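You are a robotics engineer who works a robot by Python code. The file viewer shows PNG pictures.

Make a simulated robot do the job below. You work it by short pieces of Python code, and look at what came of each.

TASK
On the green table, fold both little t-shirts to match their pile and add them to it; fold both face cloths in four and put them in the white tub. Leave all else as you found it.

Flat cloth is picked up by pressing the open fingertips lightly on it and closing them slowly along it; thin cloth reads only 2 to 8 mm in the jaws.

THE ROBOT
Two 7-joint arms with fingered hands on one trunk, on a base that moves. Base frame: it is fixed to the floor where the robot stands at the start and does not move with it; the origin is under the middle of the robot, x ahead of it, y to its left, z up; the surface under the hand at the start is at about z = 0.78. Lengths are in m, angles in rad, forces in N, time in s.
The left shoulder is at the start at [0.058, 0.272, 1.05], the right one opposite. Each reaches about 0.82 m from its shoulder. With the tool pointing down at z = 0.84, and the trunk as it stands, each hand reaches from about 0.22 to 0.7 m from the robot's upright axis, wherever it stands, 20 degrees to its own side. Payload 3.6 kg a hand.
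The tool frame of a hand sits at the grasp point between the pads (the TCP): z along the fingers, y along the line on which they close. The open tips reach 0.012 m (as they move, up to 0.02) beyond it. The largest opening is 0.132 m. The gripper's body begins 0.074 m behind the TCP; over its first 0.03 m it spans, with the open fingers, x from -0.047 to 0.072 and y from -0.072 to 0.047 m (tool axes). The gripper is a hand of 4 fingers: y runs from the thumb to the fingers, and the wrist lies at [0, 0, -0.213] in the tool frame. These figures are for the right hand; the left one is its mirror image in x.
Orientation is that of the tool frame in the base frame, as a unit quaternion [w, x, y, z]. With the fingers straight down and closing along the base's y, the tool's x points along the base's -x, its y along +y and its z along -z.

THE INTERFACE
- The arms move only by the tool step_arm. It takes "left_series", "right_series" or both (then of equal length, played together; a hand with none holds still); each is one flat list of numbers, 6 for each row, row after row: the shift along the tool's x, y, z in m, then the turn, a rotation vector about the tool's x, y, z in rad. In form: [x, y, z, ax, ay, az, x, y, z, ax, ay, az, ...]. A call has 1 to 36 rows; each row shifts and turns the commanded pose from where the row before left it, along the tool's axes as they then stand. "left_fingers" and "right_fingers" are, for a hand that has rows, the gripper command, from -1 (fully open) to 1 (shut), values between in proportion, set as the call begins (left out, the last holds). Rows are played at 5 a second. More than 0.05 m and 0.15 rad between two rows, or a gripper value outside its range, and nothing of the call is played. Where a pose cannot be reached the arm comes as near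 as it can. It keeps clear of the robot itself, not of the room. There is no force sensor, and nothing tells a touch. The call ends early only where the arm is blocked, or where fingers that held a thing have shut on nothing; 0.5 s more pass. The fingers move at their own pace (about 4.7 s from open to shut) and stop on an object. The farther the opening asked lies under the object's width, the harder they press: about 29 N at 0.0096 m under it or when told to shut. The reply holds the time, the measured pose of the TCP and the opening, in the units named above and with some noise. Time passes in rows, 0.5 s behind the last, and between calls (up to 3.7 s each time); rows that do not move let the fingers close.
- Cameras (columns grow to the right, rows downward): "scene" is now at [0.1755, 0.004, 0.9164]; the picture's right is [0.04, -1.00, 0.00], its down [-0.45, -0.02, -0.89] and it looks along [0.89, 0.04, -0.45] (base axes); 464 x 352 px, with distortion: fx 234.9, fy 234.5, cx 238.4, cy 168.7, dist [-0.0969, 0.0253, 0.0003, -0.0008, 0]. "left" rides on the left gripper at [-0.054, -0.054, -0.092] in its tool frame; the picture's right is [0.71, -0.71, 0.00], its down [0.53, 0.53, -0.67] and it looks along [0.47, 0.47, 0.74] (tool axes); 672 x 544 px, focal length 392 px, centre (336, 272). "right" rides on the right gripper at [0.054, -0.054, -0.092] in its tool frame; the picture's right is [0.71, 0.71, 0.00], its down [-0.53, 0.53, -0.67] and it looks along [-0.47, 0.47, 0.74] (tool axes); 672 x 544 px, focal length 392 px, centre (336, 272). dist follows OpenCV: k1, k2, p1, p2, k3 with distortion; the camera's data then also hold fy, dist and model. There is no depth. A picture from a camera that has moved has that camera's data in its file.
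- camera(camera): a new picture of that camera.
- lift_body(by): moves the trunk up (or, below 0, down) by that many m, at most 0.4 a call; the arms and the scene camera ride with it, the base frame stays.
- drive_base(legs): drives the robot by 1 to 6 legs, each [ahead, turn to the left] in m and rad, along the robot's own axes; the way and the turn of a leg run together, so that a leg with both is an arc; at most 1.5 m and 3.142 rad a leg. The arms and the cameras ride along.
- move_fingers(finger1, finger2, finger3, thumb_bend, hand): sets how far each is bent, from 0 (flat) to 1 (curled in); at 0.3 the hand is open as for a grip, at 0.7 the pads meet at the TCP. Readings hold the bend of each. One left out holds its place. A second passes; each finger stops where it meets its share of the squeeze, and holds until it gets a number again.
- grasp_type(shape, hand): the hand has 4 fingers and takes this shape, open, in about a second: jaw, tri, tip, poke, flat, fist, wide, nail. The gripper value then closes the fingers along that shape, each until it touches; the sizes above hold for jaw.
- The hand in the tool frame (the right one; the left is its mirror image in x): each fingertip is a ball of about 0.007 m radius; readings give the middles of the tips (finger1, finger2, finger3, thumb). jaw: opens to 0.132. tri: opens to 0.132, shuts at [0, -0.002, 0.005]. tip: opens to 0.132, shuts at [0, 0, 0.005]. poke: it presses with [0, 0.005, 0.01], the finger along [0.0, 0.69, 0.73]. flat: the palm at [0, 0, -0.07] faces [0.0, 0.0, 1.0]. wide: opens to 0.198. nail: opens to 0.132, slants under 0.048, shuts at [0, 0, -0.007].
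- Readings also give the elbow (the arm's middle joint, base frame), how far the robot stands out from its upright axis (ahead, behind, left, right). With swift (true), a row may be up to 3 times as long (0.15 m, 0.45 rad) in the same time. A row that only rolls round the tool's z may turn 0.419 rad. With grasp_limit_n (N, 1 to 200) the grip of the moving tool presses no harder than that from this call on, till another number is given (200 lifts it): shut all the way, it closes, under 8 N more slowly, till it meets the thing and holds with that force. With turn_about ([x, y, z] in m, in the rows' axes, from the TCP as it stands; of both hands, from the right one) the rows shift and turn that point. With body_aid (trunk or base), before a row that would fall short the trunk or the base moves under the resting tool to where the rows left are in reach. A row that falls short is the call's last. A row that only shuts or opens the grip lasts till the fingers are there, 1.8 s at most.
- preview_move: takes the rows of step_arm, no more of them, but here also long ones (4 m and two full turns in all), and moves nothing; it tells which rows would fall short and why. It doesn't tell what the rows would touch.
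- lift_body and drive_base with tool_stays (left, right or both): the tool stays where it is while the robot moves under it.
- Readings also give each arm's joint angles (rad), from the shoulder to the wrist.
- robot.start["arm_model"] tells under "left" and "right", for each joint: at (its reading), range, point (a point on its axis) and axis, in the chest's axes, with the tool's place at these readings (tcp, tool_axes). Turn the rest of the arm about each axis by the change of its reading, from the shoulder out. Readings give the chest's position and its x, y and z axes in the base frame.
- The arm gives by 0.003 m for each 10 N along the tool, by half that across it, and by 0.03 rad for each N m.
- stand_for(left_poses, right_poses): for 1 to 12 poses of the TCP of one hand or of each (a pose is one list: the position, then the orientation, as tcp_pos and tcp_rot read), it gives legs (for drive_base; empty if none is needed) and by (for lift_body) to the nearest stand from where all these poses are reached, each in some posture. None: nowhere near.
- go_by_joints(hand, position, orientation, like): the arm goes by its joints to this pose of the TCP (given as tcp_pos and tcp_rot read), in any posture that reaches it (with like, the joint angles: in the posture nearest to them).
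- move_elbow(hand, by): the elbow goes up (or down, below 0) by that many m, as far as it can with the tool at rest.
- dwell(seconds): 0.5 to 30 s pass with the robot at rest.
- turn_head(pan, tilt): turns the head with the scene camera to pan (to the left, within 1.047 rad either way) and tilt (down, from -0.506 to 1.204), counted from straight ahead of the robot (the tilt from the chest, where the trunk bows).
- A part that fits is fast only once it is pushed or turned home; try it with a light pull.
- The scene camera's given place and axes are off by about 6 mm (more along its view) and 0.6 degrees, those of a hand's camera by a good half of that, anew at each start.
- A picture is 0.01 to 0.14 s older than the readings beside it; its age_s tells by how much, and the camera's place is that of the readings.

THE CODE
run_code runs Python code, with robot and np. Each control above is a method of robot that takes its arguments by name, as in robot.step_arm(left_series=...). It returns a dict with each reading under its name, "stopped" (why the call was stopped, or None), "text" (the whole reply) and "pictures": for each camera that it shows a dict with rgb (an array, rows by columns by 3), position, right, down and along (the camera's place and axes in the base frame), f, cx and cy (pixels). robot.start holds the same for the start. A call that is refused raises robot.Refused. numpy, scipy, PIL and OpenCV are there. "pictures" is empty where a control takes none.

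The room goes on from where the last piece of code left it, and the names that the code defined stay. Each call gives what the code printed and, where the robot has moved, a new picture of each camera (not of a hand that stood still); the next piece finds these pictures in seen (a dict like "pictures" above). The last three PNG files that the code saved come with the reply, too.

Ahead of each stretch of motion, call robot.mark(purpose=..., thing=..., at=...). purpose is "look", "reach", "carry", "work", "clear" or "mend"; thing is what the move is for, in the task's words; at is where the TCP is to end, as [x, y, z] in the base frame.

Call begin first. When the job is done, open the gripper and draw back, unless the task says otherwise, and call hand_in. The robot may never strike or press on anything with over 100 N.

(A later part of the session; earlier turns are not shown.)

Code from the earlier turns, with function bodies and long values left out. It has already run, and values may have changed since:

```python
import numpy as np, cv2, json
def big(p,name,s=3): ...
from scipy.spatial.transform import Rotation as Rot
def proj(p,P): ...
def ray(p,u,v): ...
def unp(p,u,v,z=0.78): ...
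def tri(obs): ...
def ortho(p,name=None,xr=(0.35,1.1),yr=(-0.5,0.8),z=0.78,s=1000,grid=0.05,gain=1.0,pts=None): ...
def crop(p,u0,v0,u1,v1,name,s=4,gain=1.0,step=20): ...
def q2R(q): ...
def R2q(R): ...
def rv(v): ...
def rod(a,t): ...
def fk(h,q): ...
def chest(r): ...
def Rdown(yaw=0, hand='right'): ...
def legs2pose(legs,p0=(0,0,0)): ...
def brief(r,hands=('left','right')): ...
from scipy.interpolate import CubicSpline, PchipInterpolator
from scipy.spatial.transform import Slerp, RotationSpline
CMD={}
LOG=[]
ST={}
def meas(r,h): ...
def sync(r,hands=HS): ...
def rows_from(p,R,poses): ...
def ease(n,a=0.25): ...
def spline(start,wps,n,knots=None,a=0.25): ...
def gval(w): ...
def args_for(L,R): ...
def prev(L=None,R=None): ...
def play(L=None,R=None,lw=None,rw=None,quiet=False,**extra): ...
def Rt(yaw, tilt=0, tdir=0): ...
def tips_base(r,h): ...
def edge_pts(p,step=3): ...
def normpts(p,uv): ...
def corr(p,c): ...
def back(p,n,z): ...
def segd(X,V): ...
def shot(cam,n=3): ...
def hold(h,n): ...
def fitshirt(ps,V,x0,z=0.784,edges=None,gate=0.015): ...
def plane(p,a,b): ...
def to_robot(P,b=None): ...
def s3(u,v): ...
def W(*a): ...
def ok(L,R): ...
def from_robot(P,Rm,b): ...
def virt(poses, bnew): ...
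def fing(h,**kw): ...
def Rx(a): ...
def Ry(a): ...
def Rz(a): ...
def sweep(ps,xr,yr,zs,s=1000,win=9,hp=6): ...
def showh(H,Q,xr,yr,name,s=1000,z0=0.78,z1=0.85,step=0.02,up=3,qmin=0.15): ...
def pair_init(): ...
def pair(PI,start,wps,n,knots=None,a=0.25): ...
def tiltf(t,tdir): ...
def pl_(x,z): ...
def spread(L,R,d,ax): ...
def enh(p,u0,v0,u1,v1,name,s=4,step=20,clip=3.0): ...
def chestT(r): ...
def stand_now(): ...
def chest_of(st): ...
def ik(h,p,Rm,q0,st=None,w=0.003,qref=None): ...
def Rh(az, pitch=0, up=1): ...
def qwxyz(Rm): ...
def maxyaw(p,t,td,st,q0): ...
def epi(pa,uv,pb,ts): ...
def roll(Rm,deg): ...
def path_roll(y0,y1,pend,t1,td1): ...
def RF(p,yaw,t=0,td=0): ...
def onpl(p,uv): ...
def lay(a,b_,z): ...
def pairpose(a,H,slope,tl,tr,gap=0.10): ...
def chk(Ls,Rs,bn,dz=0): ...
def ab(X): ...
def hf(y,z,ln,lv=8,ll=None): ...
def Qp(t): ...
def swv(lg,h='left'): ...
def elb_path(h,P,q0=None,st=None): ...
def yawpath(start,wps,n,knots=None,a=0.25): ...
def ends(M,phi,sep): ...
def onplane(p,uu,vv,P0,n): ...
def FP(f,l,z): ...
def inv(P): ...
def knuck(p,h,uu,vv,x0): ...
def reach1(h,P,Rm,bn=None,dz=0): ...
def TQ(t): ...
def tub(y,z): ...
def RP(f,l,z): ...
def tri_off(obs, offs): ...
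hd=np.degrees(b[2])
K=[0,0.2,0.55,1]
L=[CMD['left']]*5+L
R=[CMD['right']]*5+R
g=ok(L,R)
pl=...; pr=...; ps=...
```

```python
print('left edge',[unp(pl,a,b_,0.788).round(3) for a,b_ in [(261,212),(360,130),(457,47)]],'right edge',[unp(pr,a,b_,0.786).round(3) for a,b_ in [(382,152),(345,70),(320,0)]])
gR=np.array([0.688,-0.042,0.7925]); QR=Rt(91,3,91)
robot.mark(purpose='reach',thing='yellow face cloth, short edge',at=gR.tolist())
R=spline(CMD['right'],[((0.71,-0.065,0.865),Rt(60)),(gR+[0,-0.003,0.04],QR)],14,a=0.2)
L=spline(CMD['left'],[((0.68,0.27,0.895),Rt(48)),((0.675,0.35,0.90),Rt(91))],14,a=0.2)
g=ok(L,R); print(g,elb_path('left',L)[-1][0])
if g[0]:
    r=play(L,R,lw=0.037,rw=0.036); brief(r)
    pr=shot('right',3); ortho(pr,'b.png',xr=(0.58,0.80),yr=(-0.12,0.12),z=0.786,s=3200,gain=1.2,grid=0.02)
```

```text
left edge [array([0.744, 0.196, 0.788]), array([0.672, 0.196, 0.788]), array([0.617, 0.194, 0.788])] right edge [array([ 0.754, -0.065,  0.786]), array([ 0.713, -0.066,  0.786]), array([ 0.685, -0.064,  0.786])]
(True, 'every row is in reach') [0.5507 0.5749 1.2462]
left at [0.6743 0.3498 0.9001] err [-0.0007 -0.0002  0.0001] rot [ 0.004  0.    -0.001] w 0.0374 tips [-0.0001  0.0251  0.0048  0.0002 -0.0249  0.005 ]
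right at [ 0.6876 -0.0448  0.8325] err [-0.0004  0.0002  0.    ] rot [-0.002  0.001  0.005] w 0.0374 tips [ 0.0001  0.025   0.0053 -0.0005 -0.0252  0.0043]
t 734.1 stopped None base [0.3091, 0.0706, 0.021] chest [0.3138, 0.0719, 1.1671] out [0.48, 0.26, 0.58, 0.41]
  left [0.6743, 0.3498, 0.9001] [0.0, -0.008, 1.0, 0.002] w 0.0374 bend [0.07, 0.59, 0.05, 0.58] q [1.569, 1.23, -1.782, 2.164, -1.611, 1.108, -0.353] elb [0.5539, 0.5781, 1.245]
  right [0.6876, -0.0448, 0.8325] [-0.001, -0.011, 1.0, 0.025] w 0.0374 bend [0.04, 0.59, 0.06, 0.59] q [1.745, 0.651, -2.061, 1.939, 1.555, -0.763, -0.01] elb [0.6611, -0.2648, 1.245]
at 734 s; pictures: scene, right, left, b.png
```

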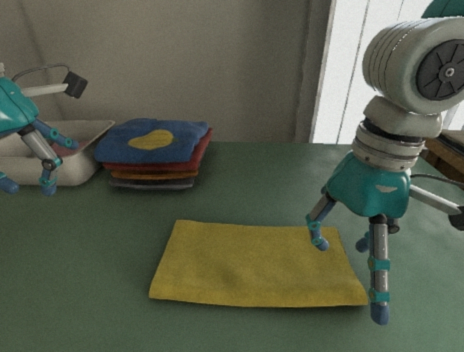

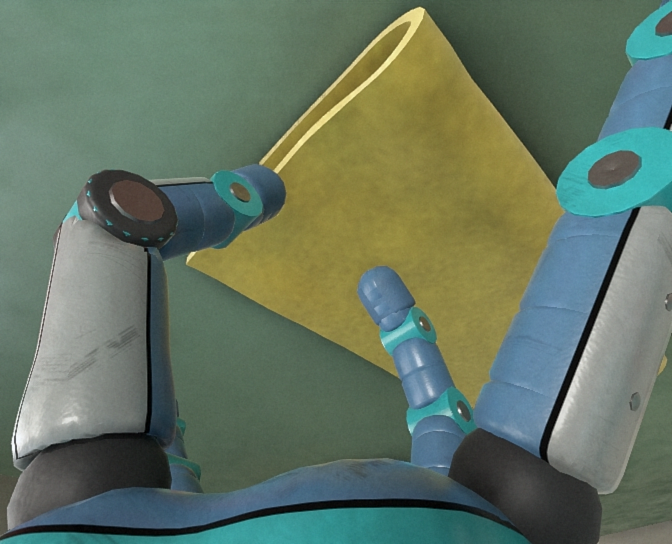

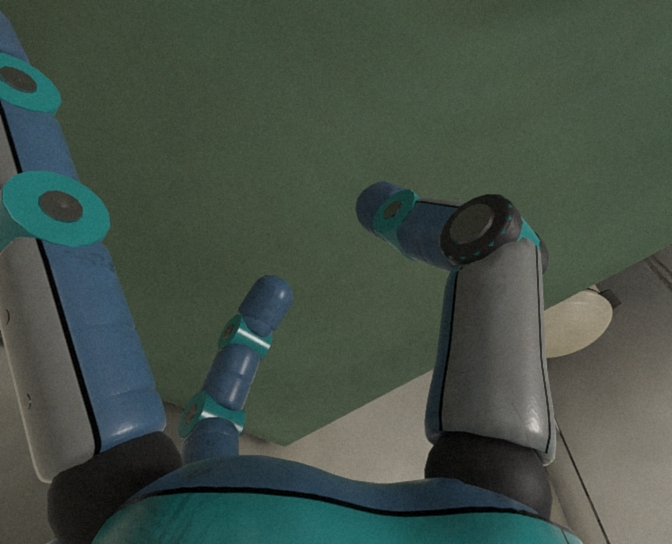

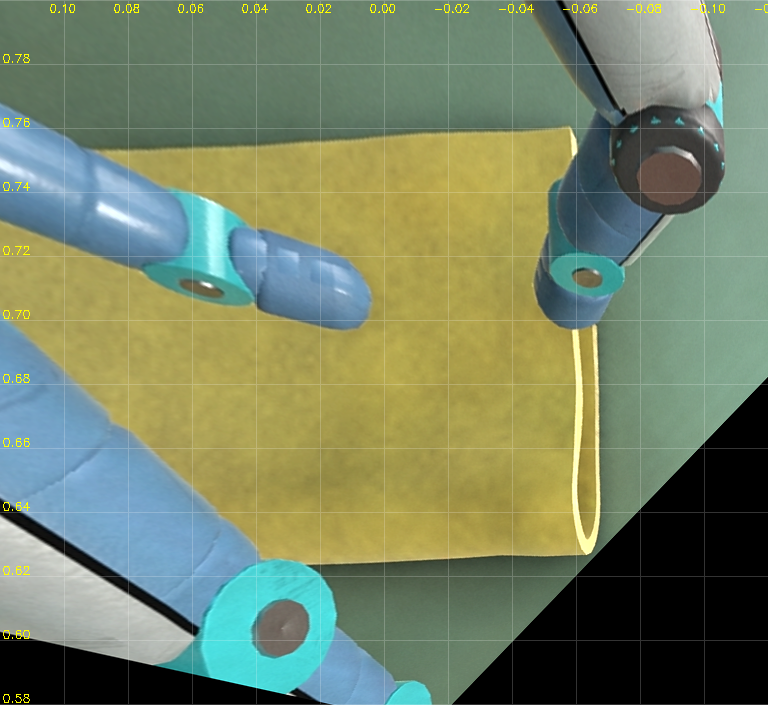

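```python
gR=np.array([0.692,-0.0405,0.7925])
r=play(None,spline(CMD['right'],[(gR,QR)],6,a=0.35)); print(tips_base(r,'right'))
r=fing('right',finger1=0.0,finger2=0.75,finger3=0.0,thumb_bend=0.76)
robot.mark(purpose='work',thing='yellow face cloth, second fold',at=[0.683,0.145,0.828])
r=play(None,spline(CMD['right'],[((0.692,-0.029,0.838),Rt(91))],6))
pr=shot('right',3); enh(pr,120,20,520,380,'b.png',s=3); ps=shot('scene',3); big(ps,'c.png',2); print(r['right_bend'])
print('left edge',unp(ps,151,297,0.788))
```

```text
right at [ 0.6924 -0.0394  0.7961] err [0.0004 0.0011 0.0036] rot [-0.    -0.001  0.003] w 0.036 tips [-0.0002  0.0195  0.0026  0.0003 -0.0196  0.0027]
[[ 0.5973 -0.0417  0.8039]
 [ 0.6922 -0.0198  0.7945]
 [ 0.7871 -0.038   0.8037]
 [ 0.6925 -0.0588  0.7924]]
right w 0.085 bend [0.0, 0.68, 0.03, 0.69] tips [[0.098, 0.0, -0.0119], [0.0004, 0.0102, 0.0042], [-0.0982, -0.0001, -0.0112], [0.0004, -0.0085, 0.005]] at [0.6928, -0.0395, 0.7979] None
right at [ 0.6913 -0.029   0.8372] err [-0.0007  0.     -0.0008] rot [-0.004 -0.002  0.001] w 0.085 tips [ 0.      0.0109  0.0043  0.0004 -0.0085  0.005 ]
[0.01, 0.68, 0.03, 0.69]
left edge [0.6193 0.1908 0.788 ]
at 739 s; pictures: scene, right, b.png, c.png
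```

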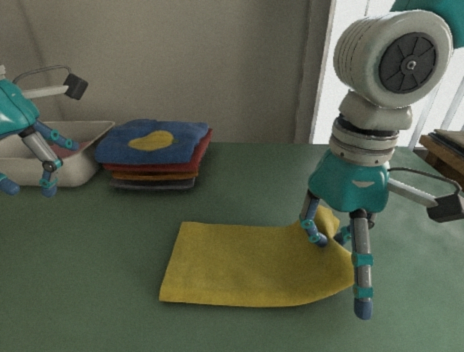

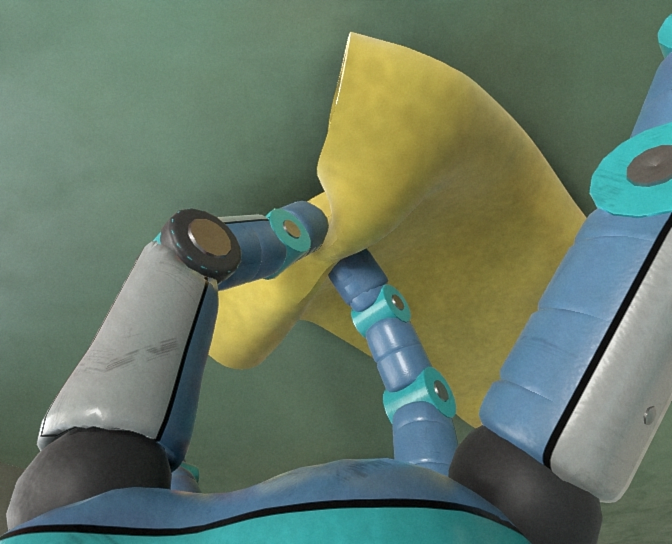

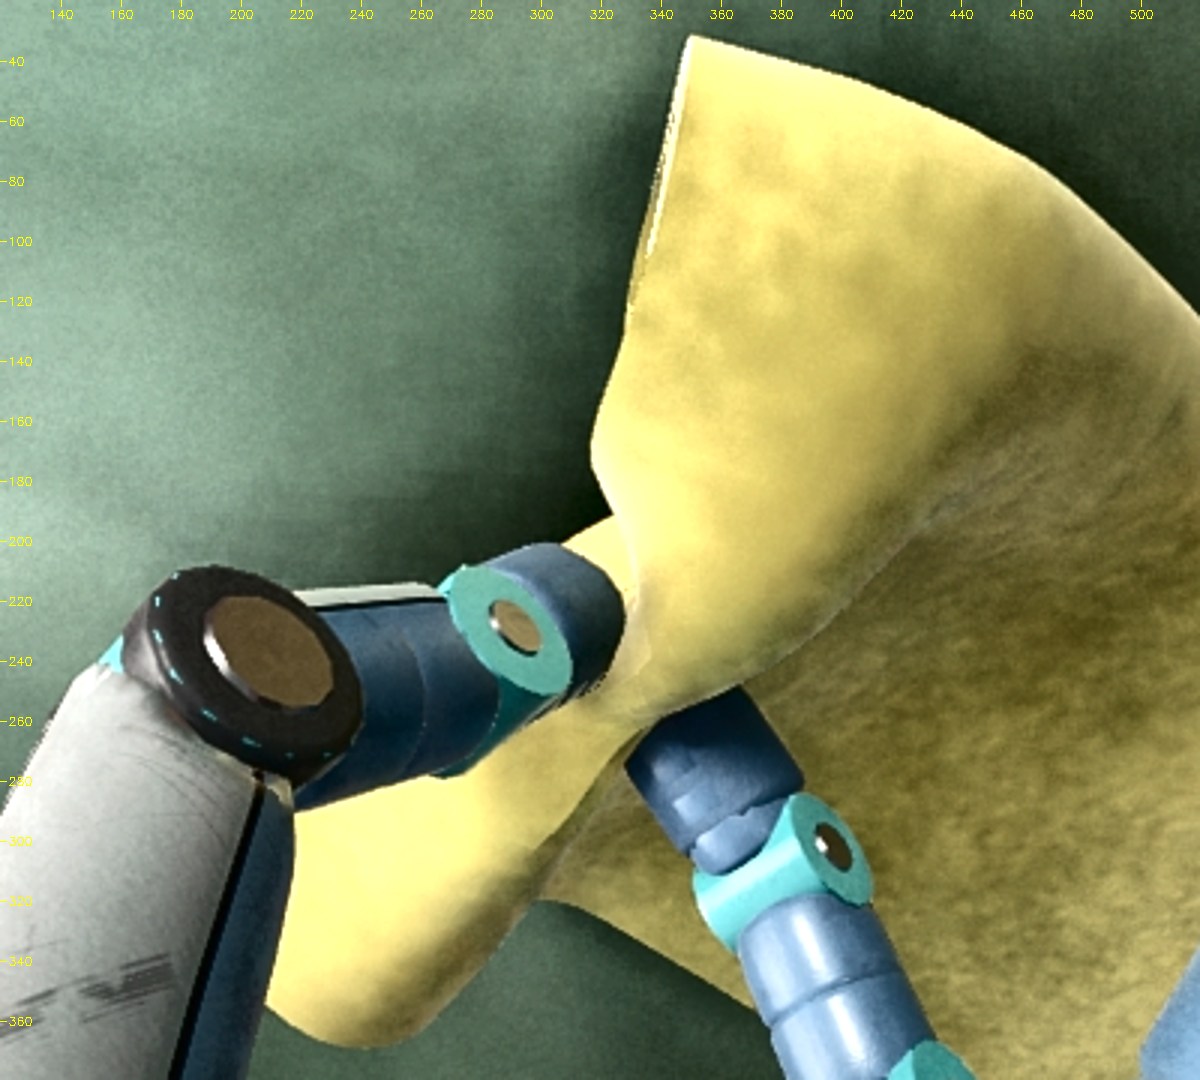

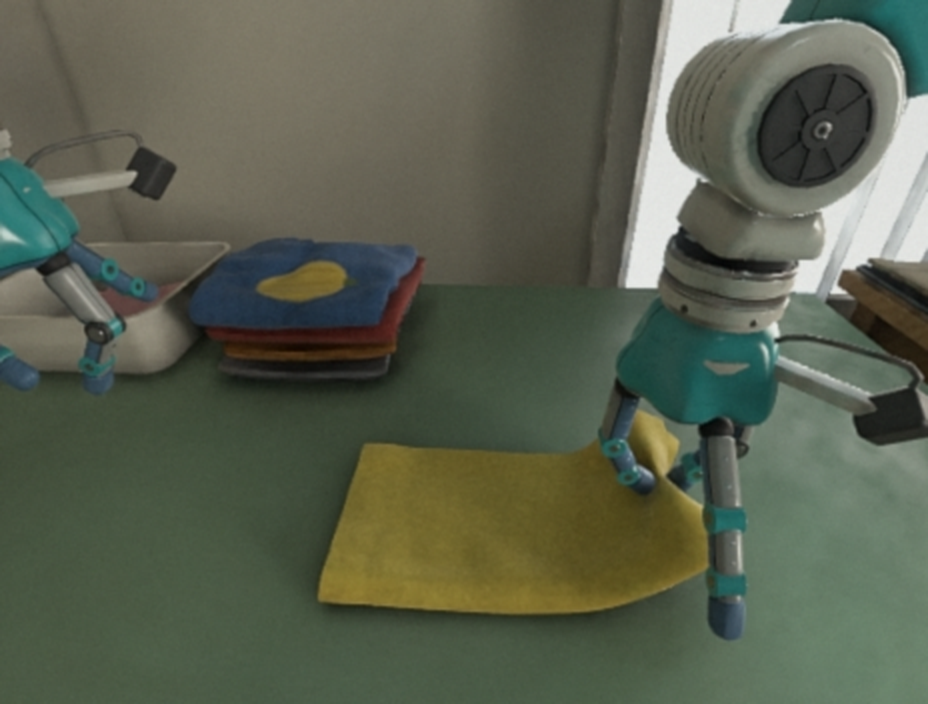

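```python
import inspect
ps=shot('scene'); pl=shot('left'); pr=shot('right')
big(ps,'a.png',2)
ortho(ps,'b.png',xr=(0.5,0.9),yr=(-0.15,0.35),z=0.784,s=1800)
big(pl,'c.png',1)
print(unp(ps,160,301,0.784),unp(ps,182,222,0.784))
```

```text
[0.6176 0.1797 0.784 ] [0.7517 0.1876 0.784 ]
at 739 s; pictures: a.png, b.png, c.png
```

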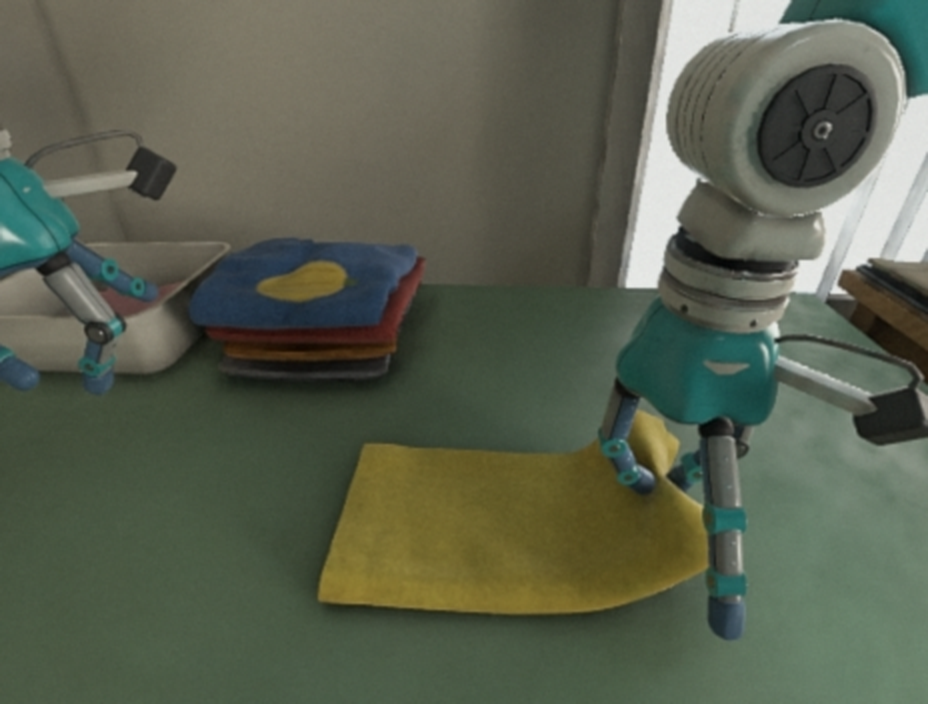

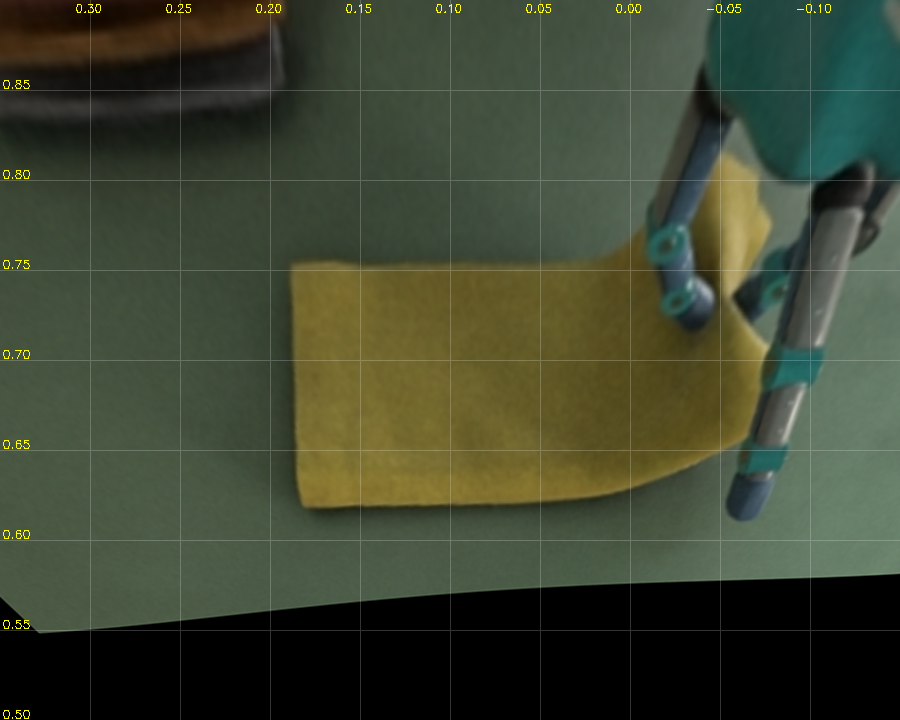

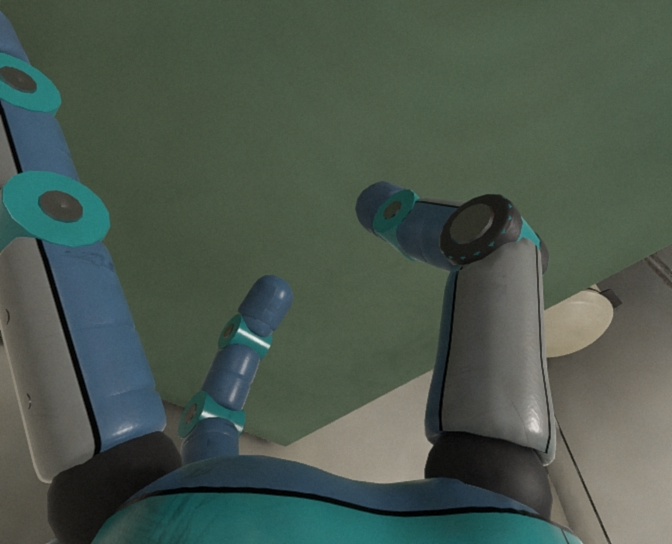

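```python
yL=0.184
wps=[((0.690,yL-0.19,0.872),Rt(91)),((0.688,yL-0.137,0.888),Rt(91,-3,92)),((0.686,yL-0.084,0.866),Rt(91,-7,92)),((0.685,yL-0.047,0.830),Rt(91,-10,92))]
Rr=spline(CMD['right'],wps,18)
print(ok(None,Rr))
for E,q,e in elb_path('right',Rr)[::3]: print(E.round(3),q.round(2),round(e,4))
```

```text
(True, 'every row is in reach')
[ 0.66  -0.241  1.246] [ 1.74  0.57 -2.03  1.86  1.63 -0.83 -0.03] 0.0
[ 0.658 -0.235  1.262] [ 1.78  0.56 -1.99  1.87  1.69 -0.87 -0.03] 0.0
[ 0.658 -0.199  1.268] [ 1.83  0.46 -1.93  1.79  1.77 -0.95 -0.03] 0.0
[ 0.656 -0.151  1.257] [ 1.83  0.31 -1.89  1.63  1.83 -1.03 -0.03] 0.0
[ 0.648 -0.104  1.229] [ 1.8   0.13 -1.89  1.44  1.86 -1.09 -0.05] 0.0
[ 0.638 -0.072  1.2  ] [ 1.75 -0.   -1.9   1.26  1.88 -1.14 -0.08] 0.0
at 739 s; pictures: scene
```

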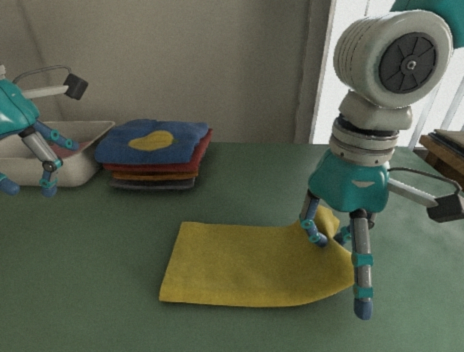

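```python
robot.mark(purpose='work',thing='yellow face cloth',at=[0.685,yL-0.047,0.830])
r=play(None,Rr)
ps=shot('scene'); pr=shot('right')
big(ps,'a.png',2); big(pr,'c.png',1)
ortho(ps,'b.png',xr=(0.5,0.9),yr=(-0.15,0.35),z=0.784,s=1800)
```

```text
right at [0.6846 0.1375 0.8289] err [-0.0004  0.0005 -0.0011] rot [ 0.002  0.    -0.001] w 0.085 tips [ 0.      0.0109  0.0043  0.0004 -0.0085  0.005 ]
at 743 s; pictures: scene, right, a.png, c.png, b.png
```

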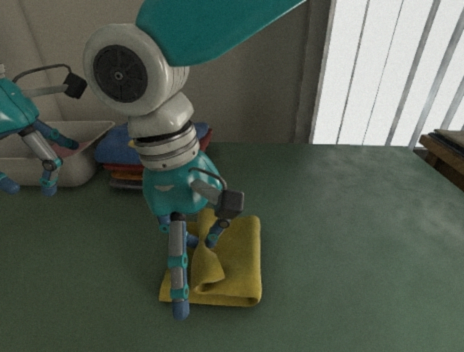

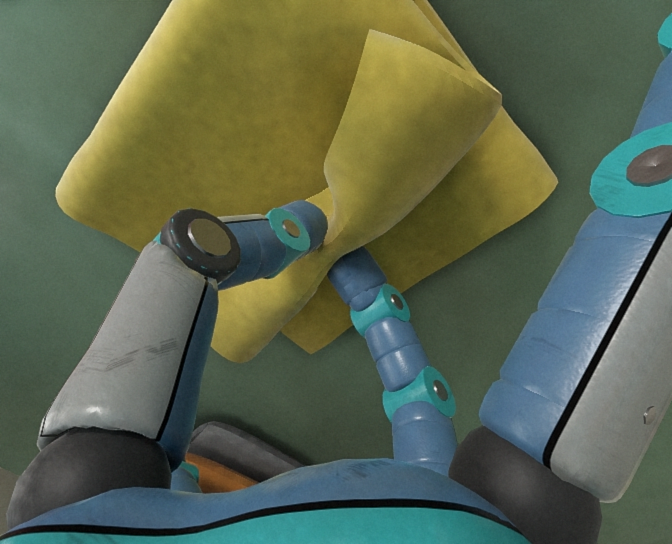

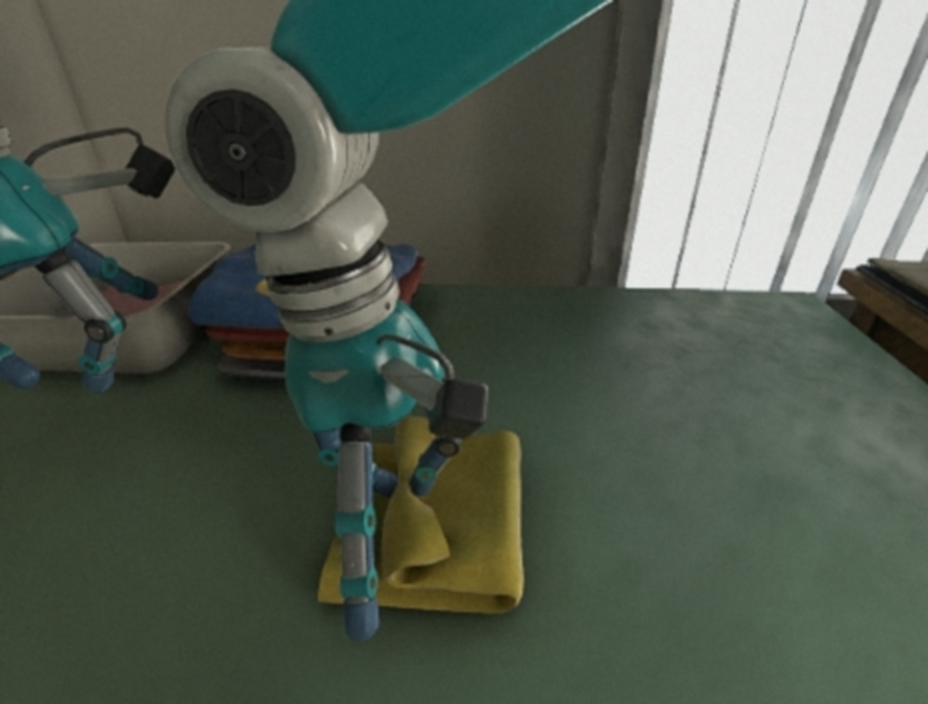

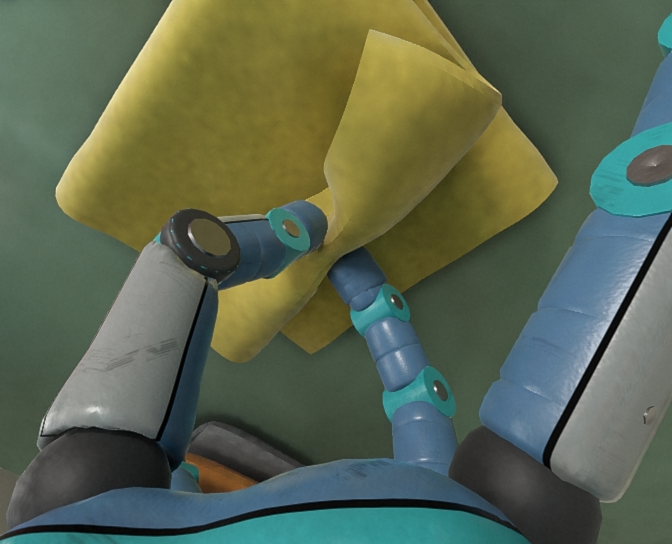

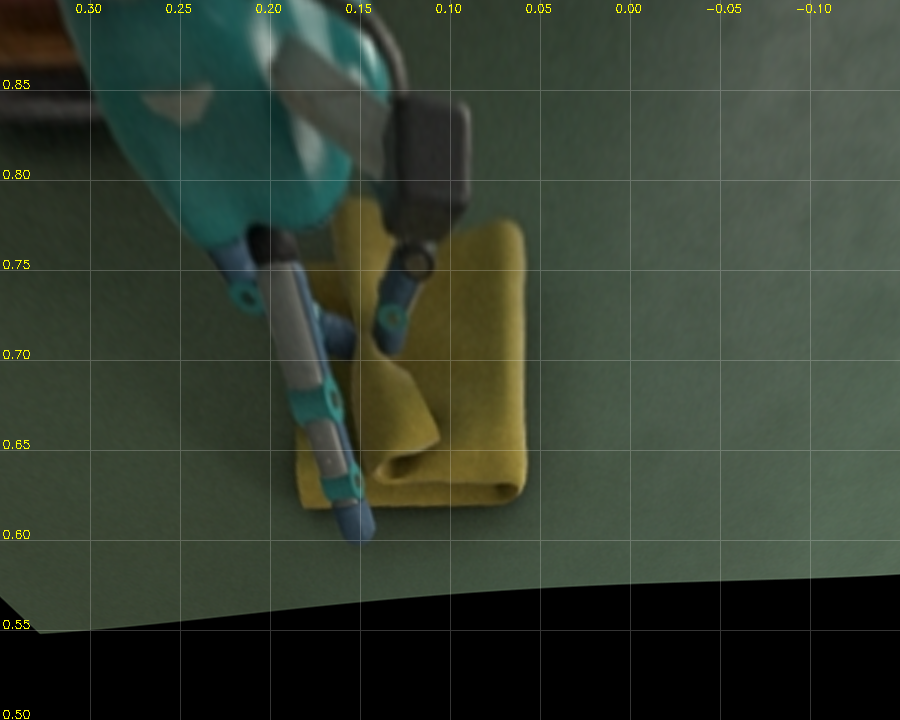

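```python
for l in LOG[-32:]:
    print(l['clock'],np.round(l['right_tcp_pos'],3),l['right_width'],np.round(l['left_tcp_pos'],3),l['left_width'])
crop(pr,150,0,600,400,'a.png',s=2)
```

```text
601.4 [0.691 0.201 0.829] 0.084 [0.676 0.385 0.899] 0.0371
602.6 [0.69  0.212 0.828] 0.084 [0.676 0.385 0.899] 0.0371
606.4 [0.691 0.17  0.89 ] 0.0615 [0.676 0.385 0.899] 0.0371
610.3 [ 0.661 -0.09   0.96 ] 0.0354 [0.696 0.149 0.835] 0.0371
611.8 [ 0.66 -0.09  0.96] 0.0354 [0.693 0.147 0.794] 0.0388
614.7 [ 0.661 -0.09   0.96 ] 0.0354 [0.692 0.185 0.868] 0.086
618.4 [ 0.66  -0.09   0.961] 0.0354 [0.666 0.47  1.   ] 0.086
620.0 [ 0.628 -0.141  0.961] 0.0354 [0.73  0.41  0.999] 0.086
627.8 [ 0.628 -0.141  0.961] 0.0354 [0.917 0.575 0.925] 0.086
633.0 [ 0.628 -0.141  0.96 ] 0.0354 [0.919 0.511 0.854] 0.0864
637.1 [ 0.628 -0.141  0.961] 0.0354 [0.875 0.5   0.956] 0.0299
643.7 [ 0.628 -0.141  0.961] 0.0354 [0.83  0.271 0.96 ] 0.0337
645.8 [ 0.627 -0.019  0.961] 0.0354 [0.631 0.44  0.961] 0.0337
650.9 [ 0.627 -0.019  0.961] 0.0354 [0.621 0.57  0.838] 0.0303
652.5 [ 0.626 -0.02   0.961] 0.0354 [0.626 0.571 0.793] 0.0309
655.0 [ 0.627 -0.019  0.961] 0.0354 [0.622 0.559 0.838] 0.083
659.8 [0.598 0.09  0.96 ] 0.032 [0.57  0.299 1.16 ] 0.0836
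666.0 [ 0.645 -0.036  0.96 ] 0.032 [0.711 0.166 1.16 ] 0.085
679.5 [ 0.645 -0.036  0.96 ] 0.032 [0.7   0.16  1.165] 0.085
682.2 [0.712 0.072 0.966] 0.0214 [0.7   0.16  1.165] 0.085
684.2 [0.74  0.112 0.965] 0.0214 [0.7   0.16  1.165] 0.085
688.1 [0.751 0.118 0.965] 0.0218 [0.7   0.16  1.165] 0.085
689.6 [0.755 0.134 0.964] 0.0218 [0.7   0.16  1.165] 0.085
692.3 [0.755 0.144 0.964] 0.086 [0.7   0.16  1.165] 0.085
702.3 [ 0.712 -0.054  1.075] 0.0853 [0.707 0.164 1.076] 0.085
711.5 [ 0.606 -0.063  0.908] 0.0853 [0.605 0.165 0.893] 0.085
720.3 [ 0.731 -0.053  0.812] 0.0857 [0.7   0.173 0.819] 0.085
730.8 [ 0.743 -0.085  0.884] 0.032 [0.691 0.188 0.886] 0.053
734.1 [ 0.688 -0.045  0.832] 0.0374 [0.674 0.35  0.9  ] 0.0374
735.8 [ 0.692 -0.039  0.796] 0.036 [0.674 0.35  0.9  ] 0.0374
738.7 [ 0.691 -0.029  0.837] 0.085 [0.674 0.35  0.9  ] 0.0374
742.7 [0.685 0.138 0.829] 0.085 [0.674 0.35  0.9  ] 0.0374
at 743 s; pictures: a.png
```

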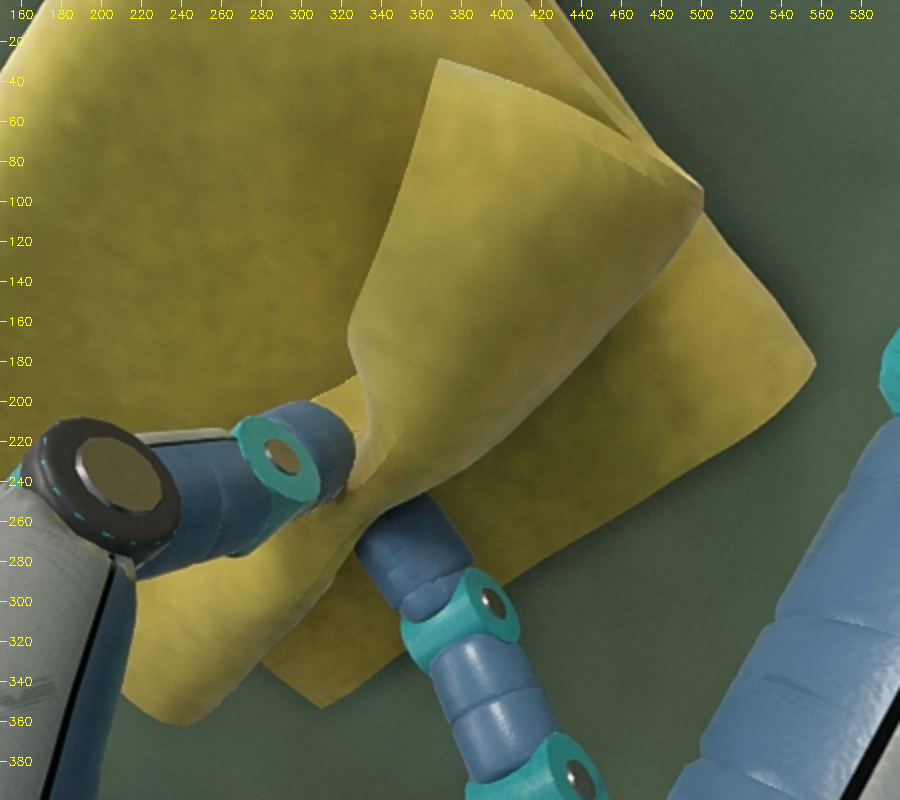

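```python
robot.mark(purpose='clear',thing='yellow face cloth',at=[0.686,0.095,0.89])
Rr=hold('right',5)+spline(CMD['right'],[((0.686,0.128,0.853),Rt(91,-8,92)),((0.686,0.095,0.892),Rt(91,-4,92))],8)
print(ok(None,Rr))
r=play(None,Rr,rw=0.06)
ps=shot('scene'); pr=shot('right')
big(ps,'a.png',2); 
ortho(ps,'b.png',xr=(0.5,0.9),yr=(-0.15,0.35),z=0.79,s=1800)
```

```text
(True, 'every row is in reach')
right at [0.6855 0.0948 0.8911] err [-0.0005 -0.0002 -0.0009] rot [-0.002  0.002  0.002] w 0.0626 tips [ 0.0001  0.0374  0.0052 -0.0001 -0.0368  0.0055]
at 746 s; pictures: scene, right, a.png, b.png
```

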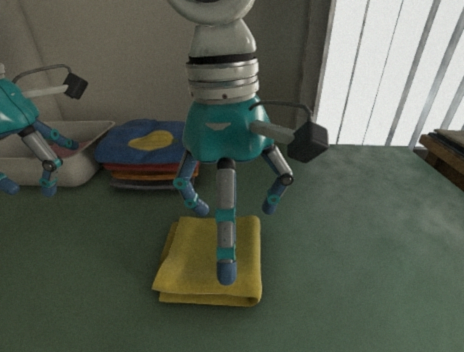

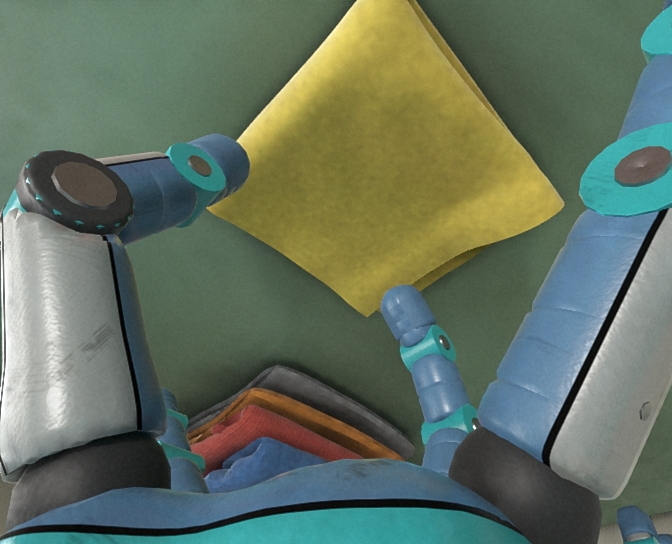

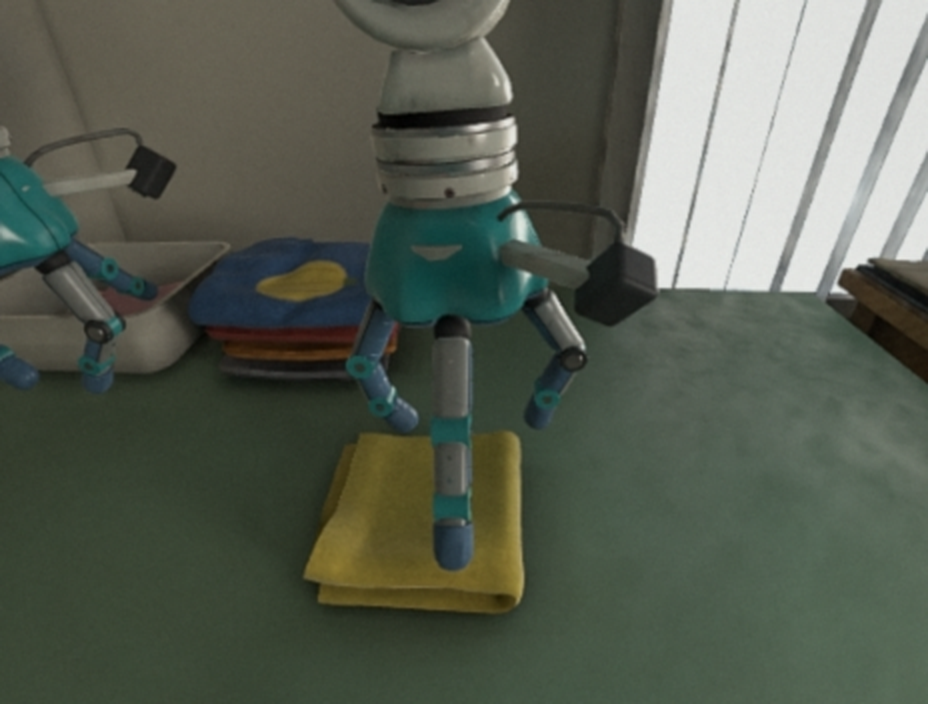

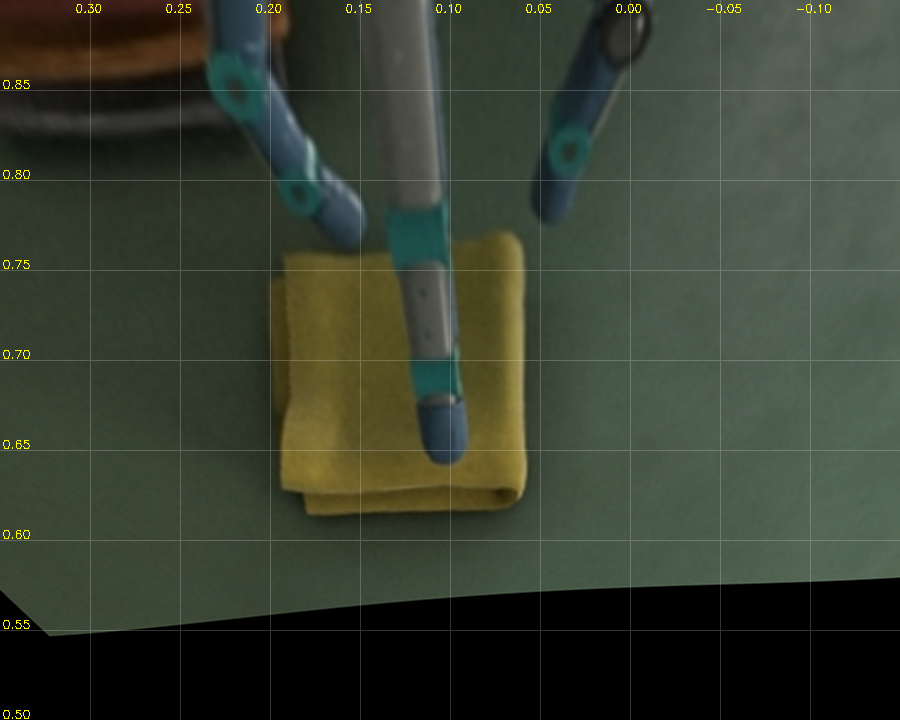

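```python
for uv in [(208,210),(250,128),(300,62),(357,0),(368,316),(563,205),(415,0)]:
    print(uv,unp(pr,*uv,0.79).round(3))
ortho(pr,'a.png',xr=(0.58,0.82),yr=(0.0,0.25),z=0.79,s=3000)
print(ST['r']['left_joint angles'],ST['r']['left_fingertips'])
enh(ps,140,200,280,320,'b.png',s=6)
```

```text
(208, 210) [0.768 0.074 0.79 ]
(250, 128) [0.713 0.061 0.79 ]
(300, 62) [0.674 0.059 0.79 ]
(357, 0) [0.64  0.059 0.79 ]
(368, 316) [0.755 0.199 0.79 ]
(563, 205) [0.62  0.204 0.79 ]
(415, 0) [0.623 0.075 0.79 ]
[1.574, 1.229, -1.792, 2.164, -1.613, 1.101, -0.353] [[-0.0936, 0.0005, -0.0063], [-0.0001, 0.0251, 0.0048], [0.0959, 0.0, -0.0105], [0.0002, -0.0249, 0.005]]
at 746 s; pictures: a.png, b.png
```

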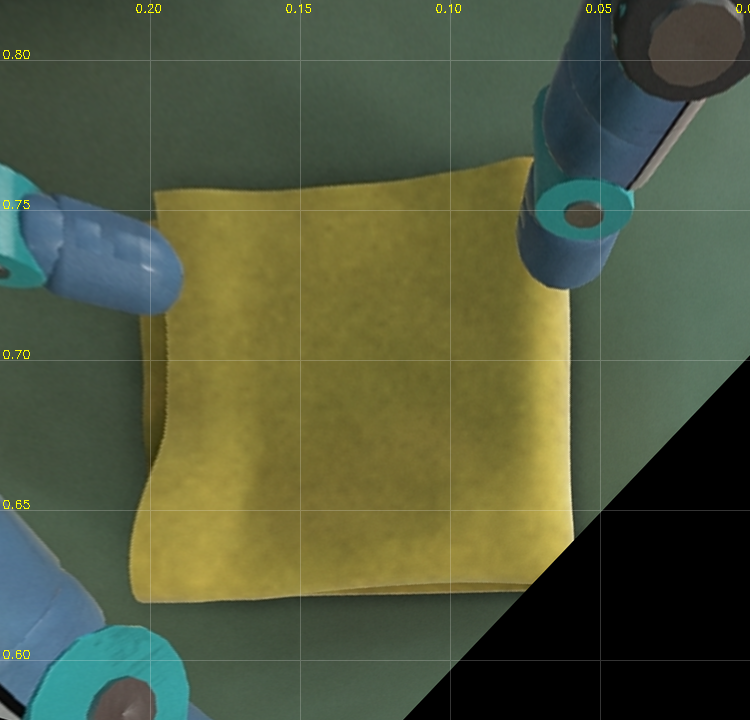

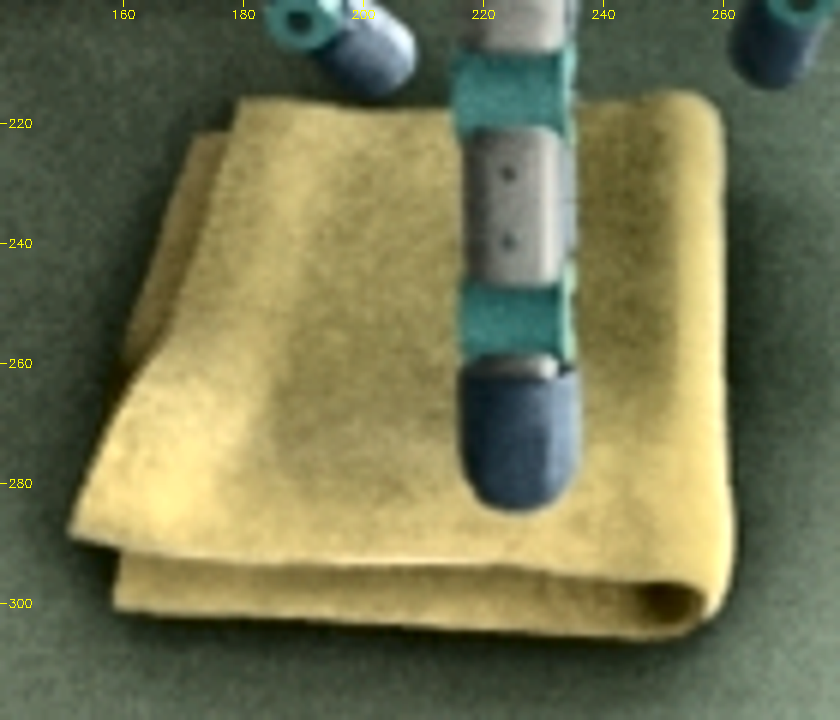

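```python
G=np.array([0.689,0.076,0.789]); RG=Rt(91,7,91)
Ll=spline(CMD['left'],[((0.685,0.17,0.885),Rt(91,4,91)),((G[0],G[1]+0.004,0.838),RG)],16)
Rr=spline(CMD['right'],[((0.675,-0.03,0.935),Rt(91)),((0.64,-0.17,0.96),Rt(91))],16,a=0.2)
print(ok(Ll,Rr))
print([round(float(np.linalg.norm(a[0]-b[0])),3) for a,b in zip(Ll,Rr)])
TY=lambda t: Rt(93,t,93)
full=Ll+spline(Ll[-1],[(G,RG)],4)
full+=spline(full[-1],[((0.689,0.11,0.868),RG),((0.70,0.25,0.985),Rt(92,10,92)),((0.76,0.43,1.01),TY(12)),((0.84,0.52,1.01),TY(14)),(tub(0.575,0.995),TY(14)),(tub(0.585,0.937),TY(15)),(tub(0.606,0.93),TY(27)),(tub(0.596,0.908),TY(28)),(tub(0.558,0.884),TY(28)),(tub(0.522,0.865),TY(28))],50)
for (E,q,e),(p,_) in list(zip(elb_path('left',full),full))[::3]: print(p.round(3),E.round(3),q.round(2),round(e,4))
print([ (j['range']) for j in robot.start['arm_model']['left']['joints']] if 'joints' in robot.start['arm_model']['left'] else robot.start['arm_model']['left'])
```

```text
(True, 'every row is in reach')
[0.255, 0.255, 0.254, 0.252, 0.248, 0.246, 0.244, 0.243, 0.244, 0.245, 0.249, 0.255, 0.265, 0.274, 0.28, 0.282]
Traceback (most recent call last):
  File "code255", line 8, in <module>
    full+=spline(full[-1],[((0.689,0.11,0.868),RG),((0.70,0.25,0.985),Rt(92,10,92)),((0.76,0.43,1.01),TY(12)),((0.84,0.52,1.01),TY(14)),(tub(0.575,0.995),TY(14)),(tub(0.585,0.937),TY(15)),(tub(0.606,0.93),TY(27)),(tub(0.596,0.908),TY(28)),(tub(0.558,0.884),TY(28)),(tub(0.522,0.865),TY(28))],50)
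          ~~~~~~^^^^^^^^^^^^^^^^^^^^^^^^^^^^^^^^^^^^^^^^^^^^^^^^^^^^^^^^^^^^^^^^^^^^^^^^^^^^^^^^^^^^^^^^^^^^^^^^^^^^^^^^^^^^^^^^^^^^^^^^^^^^^^^^^^^^^^^^^^^^^^^^^^^^^^^^^^^^^^^^^^^^^^^^^^^^^^^^^^^^^^^^^^^^^^^^^^^^^^^^^^^^^^^^^^^^^^^^^^^^^^^^^^^^^^^^^^^^^^^^^^^^^^^^^^^^^^^^^^^^^^^^^^^^^^^^^^^^^^^
  File "code10", line 25, in spline
    pp=PchipInterpolator(knots,P)(s); rr=Slerp(knots,Rs)(s).as_matrix()
                                         ~~~~~~~~~~~~~~~^^^
ValueError: Interpolation times must be within the range [0.0, 0.9999999999999999], both inclusive.
at 746 s; pictures: scene
```

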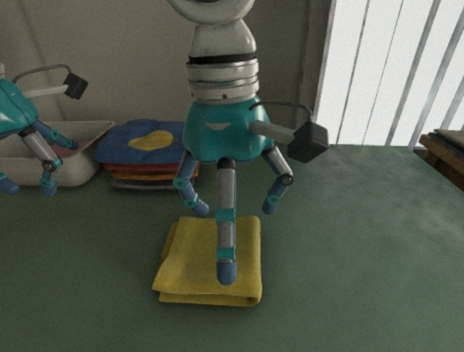

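```python
def spline(start,wps,n,knots=None,a=0.25):
    P=np.array([start[0]]+[np.array(w[0],float) for w in wps]); Rs=Rot.from_matrix(np.array([start[1]]+[w[1] for w in wps]))
    if knots is None:
        d=np.linalg.norm(np.diff(P,axis=0),axis=1)+0.12*(Rs[:-1].inv()*Rs[1:]).magnitude()+1e-6
        knots=np.r_[0,np.cumsum(d)]/d.sum(); knots[-1]=1.0
    s=np.clip(ease(n,a),0,1)
    pp=PchipInterpolator(knots,P)(s); rr=Slerp(knots,Rs)(s).as_matrix()
    return [(pp[i],rr[i]) for i in range(n)]
full=Ll+spline(Ll[-1],[(G,RG)],4)
full+=spline(full[-1],[((0.689,0.11,0.868),RG),((0.70,0.25,0.985),Rt(92,10,92)),((0.76,0.43,1.01),TY(12)),((0.84,0.52,1.01),TY(14)),(tub(0.575,0.995),TY(14)),(tub(0.585,0.937),TY(15)),(tub(0.606,0.93),TY(27)),(tub(0.596,0.908),TY(28)),(tub(0.558,0.884),TY(28)),(tub(0.522,0.865),TY(28))],50)
for (E,q,e),(p,_) in list(zip(elb_path('left',full),full))[::3]: print(p.round(3),E.round(3),q.round(2),round(e,4))
m=robot.start['arm_model']['left']; print(m.keys() if hasattr(m,'keys') else m)
print([j['range'] for j in m['joints']])
```

```text
[0.675 0.347 0.9  ] [0.553 0.573 1.247] [ 1.55  1.2  -1.8   2.13 -1.6   1.09 -0.36] 0.0
[0.678 0.3   0.899] [0.586 0.538 1.242] [ 1.58  1.05 -1.78  2.11 -1.61  1.12 -0.23] 0.0
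[0.682 0.229 0.893] [0.626 0.474 1.232] [ 1.6   0.81 -1.74  2.   -1.59  1.16 -0.09] 0.0
[0.685 0.162 0.883] [0.649 0.406 1.218] [ 1.62  0.58 -1.72  1.85 -1.56  1.2  -0.01] 0.0
[0.688 0.102 0.854] [0.656 0.338 1.19 ] [ 1.6   0.34 -1.72  1.62 -1.55  1.23  0.  ] 0.0
[0.689 0.08  0.838] [0.653 0.312 1.176] [ 1.58  0.25 -1.73  1.52 -1.55  1.24 -0.01] 0.0
[0.689 0.077 0.797] [0.649 0.301 1.148] [ 1.51  0.19 -1.77  1.43 -1.6   1.19 -0.02] 0.0
[0.689 0.077 0.793] [0.649 0.301 1.145] [ 1.51  0.18 -1.78  1.42 -1.6   1.19 -0.03] 0.0
[0.689 0.084 0.813] [0.652 0.311 1.16 ] [ 1.54  0.23 -1.76  1.49 -1.58  1.2  -0.01] 0.0
[0.689 0.099 0.849] [0.655 0.331 1.186] [ 1.6   0.32 -1.73  1.59 -1.55  1.24 -0.  ] 0.0
[0.689 0.128 0.892] [0.654 0.363 1.219] [ 1.66  0.45 -1.69  1.72 -1.5   1.28 -0.01] 0.0
[0.693 0.178 0.945] [0.642 0.412 1.257] [ 1.73  0.64 -1.66  1.86 -1.43  1.34 -0.06] 0.0
[0.699 0.238 0.981] [0.618 0.465 1.282] [ 1.76  0.83 -1.65  1.95 -1.39  1.4  -0.16] 0.0
[0.71  0.303 0.997] [0.59  0.512 1.29 ] [ 1.76  1.01 -1.67  1.98 -1.39  1.43 -0.3 ] 0.0
[0.734 0.373 1.007] [0.561 0.549 1.29 ] [ 1.74  1.16 -1.7   1.91 -1.41  1.45 -0.51] 0.0
[0.764 0.437 1.01 ] [0.545 0.567 1.285] [ 1.71  1.23 -1.72  1.76 -1.43  1.46 -0.72] 0.0
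[0.809 0.491 1.01 ] [0.554 0.562 1.275] [ 1.67  1.2  -1.73  1.5  -1.44  1.47 -0.95] 0.0
[0.868 0.54  1.008] [0.587 0.533 1.254] [ 1.62  1.05 -1.72  1.06 -1.43  1.47 -1.24] 0.0
[0.916 0.577 0.991] [0.639 0.449 1.198] [ 1.52  0.69 -1.69  0.27 -1.39  1.5  -1.68] 0.0003
[0.915 0.594 0.934] [0.641 0.438 1.159] [ 1.42  0.62 -1.73  0.19 -1.44  1.39 -1.67] 0.0008
[0.915 0.592 0.904] [0.642 0.423 1.137] [ 1.37  0.55 -1.81  0.19 -1.52  1.34 -1.56] 0.0002
[0.917 0.553 0.881] [0.643 0.422 1.137] [ 1.38  0.55 -1.82  0.34 -1.54  1.33 -1.41] 0.0
[0.919 0.53  0.869] [0.644 0.409 1.13 ] [ 1.37  0.5  -1.83  0.34 -1.54  1.33 -1.36] 0.0
[0.919 0.522 0.865] [0.645 0.404 1.127] [ 1.37  0.48 -1.83  0.33 -1.54  1.33 -1.35] 0.0
dict_keys(['at', 'range', 'point', 'axis', 'slides', 'tcp', 'tool_axes'])
Traceback (most recent call last):
  File "code256", line 13, in <module>
    print([j['range'] for j in m['joints']])
                               ~^^^^^^^^^^
KeyError: 'joints'
at 746 s; pictures: none, as the robot has not moved
```

```python
print(m['range'])
for l in LOG:
    if 619<l['clock']<640: print(l['clock'],l['robot x, y, heading'],l['chest position'],l['left_joint angles'])
robot.mark(purpose='reach',thing='yellow face cloth',at=[0.689,0.080,0.838])
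r=play(Ll,Rr)
ps=shot('scene'); pl=shot('left')
big(ps,'a.png',2); ortho(pl,'b.png',xr=(0.58,0.82),yr=(0.0,0.25),z=0.79,s=3000)
print(tips_base(r,'left'))
```

```text
[[-1.15192, 2.96706], [-0.40143, 2.56563], [-2.56563, 2.56563], [0.03491, 2.51327], [-2.86234, 2.86234], [-2.00713, 2.00713], [-3.00197, 3.00197]]
620.0 [0.3107, 0.0732, 0.023] [0.3167, 0.0745, 1.1592] [2.15, 1.134, -2.232, 1.95, -1.262, 1.194, 2.538]
627.8 [0.3107, 0.0732, 0.023] [0.3176, 0.074, 1.1589] [1.553, 0.766, -2.025, 0.529, -1.129, 1.312, 1.611]
633.0 [0.3107, 0.0732, 0.023] [0.3177, 0.0739, 1.1589] [1.501, 0.531, -2.157, 0.567, -1.309, 1.26, 1.946]
637.1 [0.3107, 0.0732, 0.023] [0.3176, 0.074, 1.1589] [1.747, 0.977, -2.028, 1.131, -1.178, 1.257, 1.958]
left at [0.6881 0.0802 0.8384] err [-0.0009  0.0002  0.0004] rot [-0.    -0.003  0.   ] w 0.0374 tips [-0.0001  0.0251  0.0048  0.0002 -0.0249  0.005 ]
right at [ 0.6397 -0.1703  0.9597] err [-0.0003 -0.0003 -0.0003] rot [-0.002 -0.002  0.005] w 0.0626 tips [ 0.0001  0.0374  0.0052 -0.0001 -0.0368  0.0055]
[[0.7817 0.0816 0.845 ]
 [0.6878 0.1057 0.8367]
 [0.5922 0.0772 0.8485]
 [0.6884 0.0561 0.8304]]
at 750 s; pictures: scene, right, left, a.png, b.png
```

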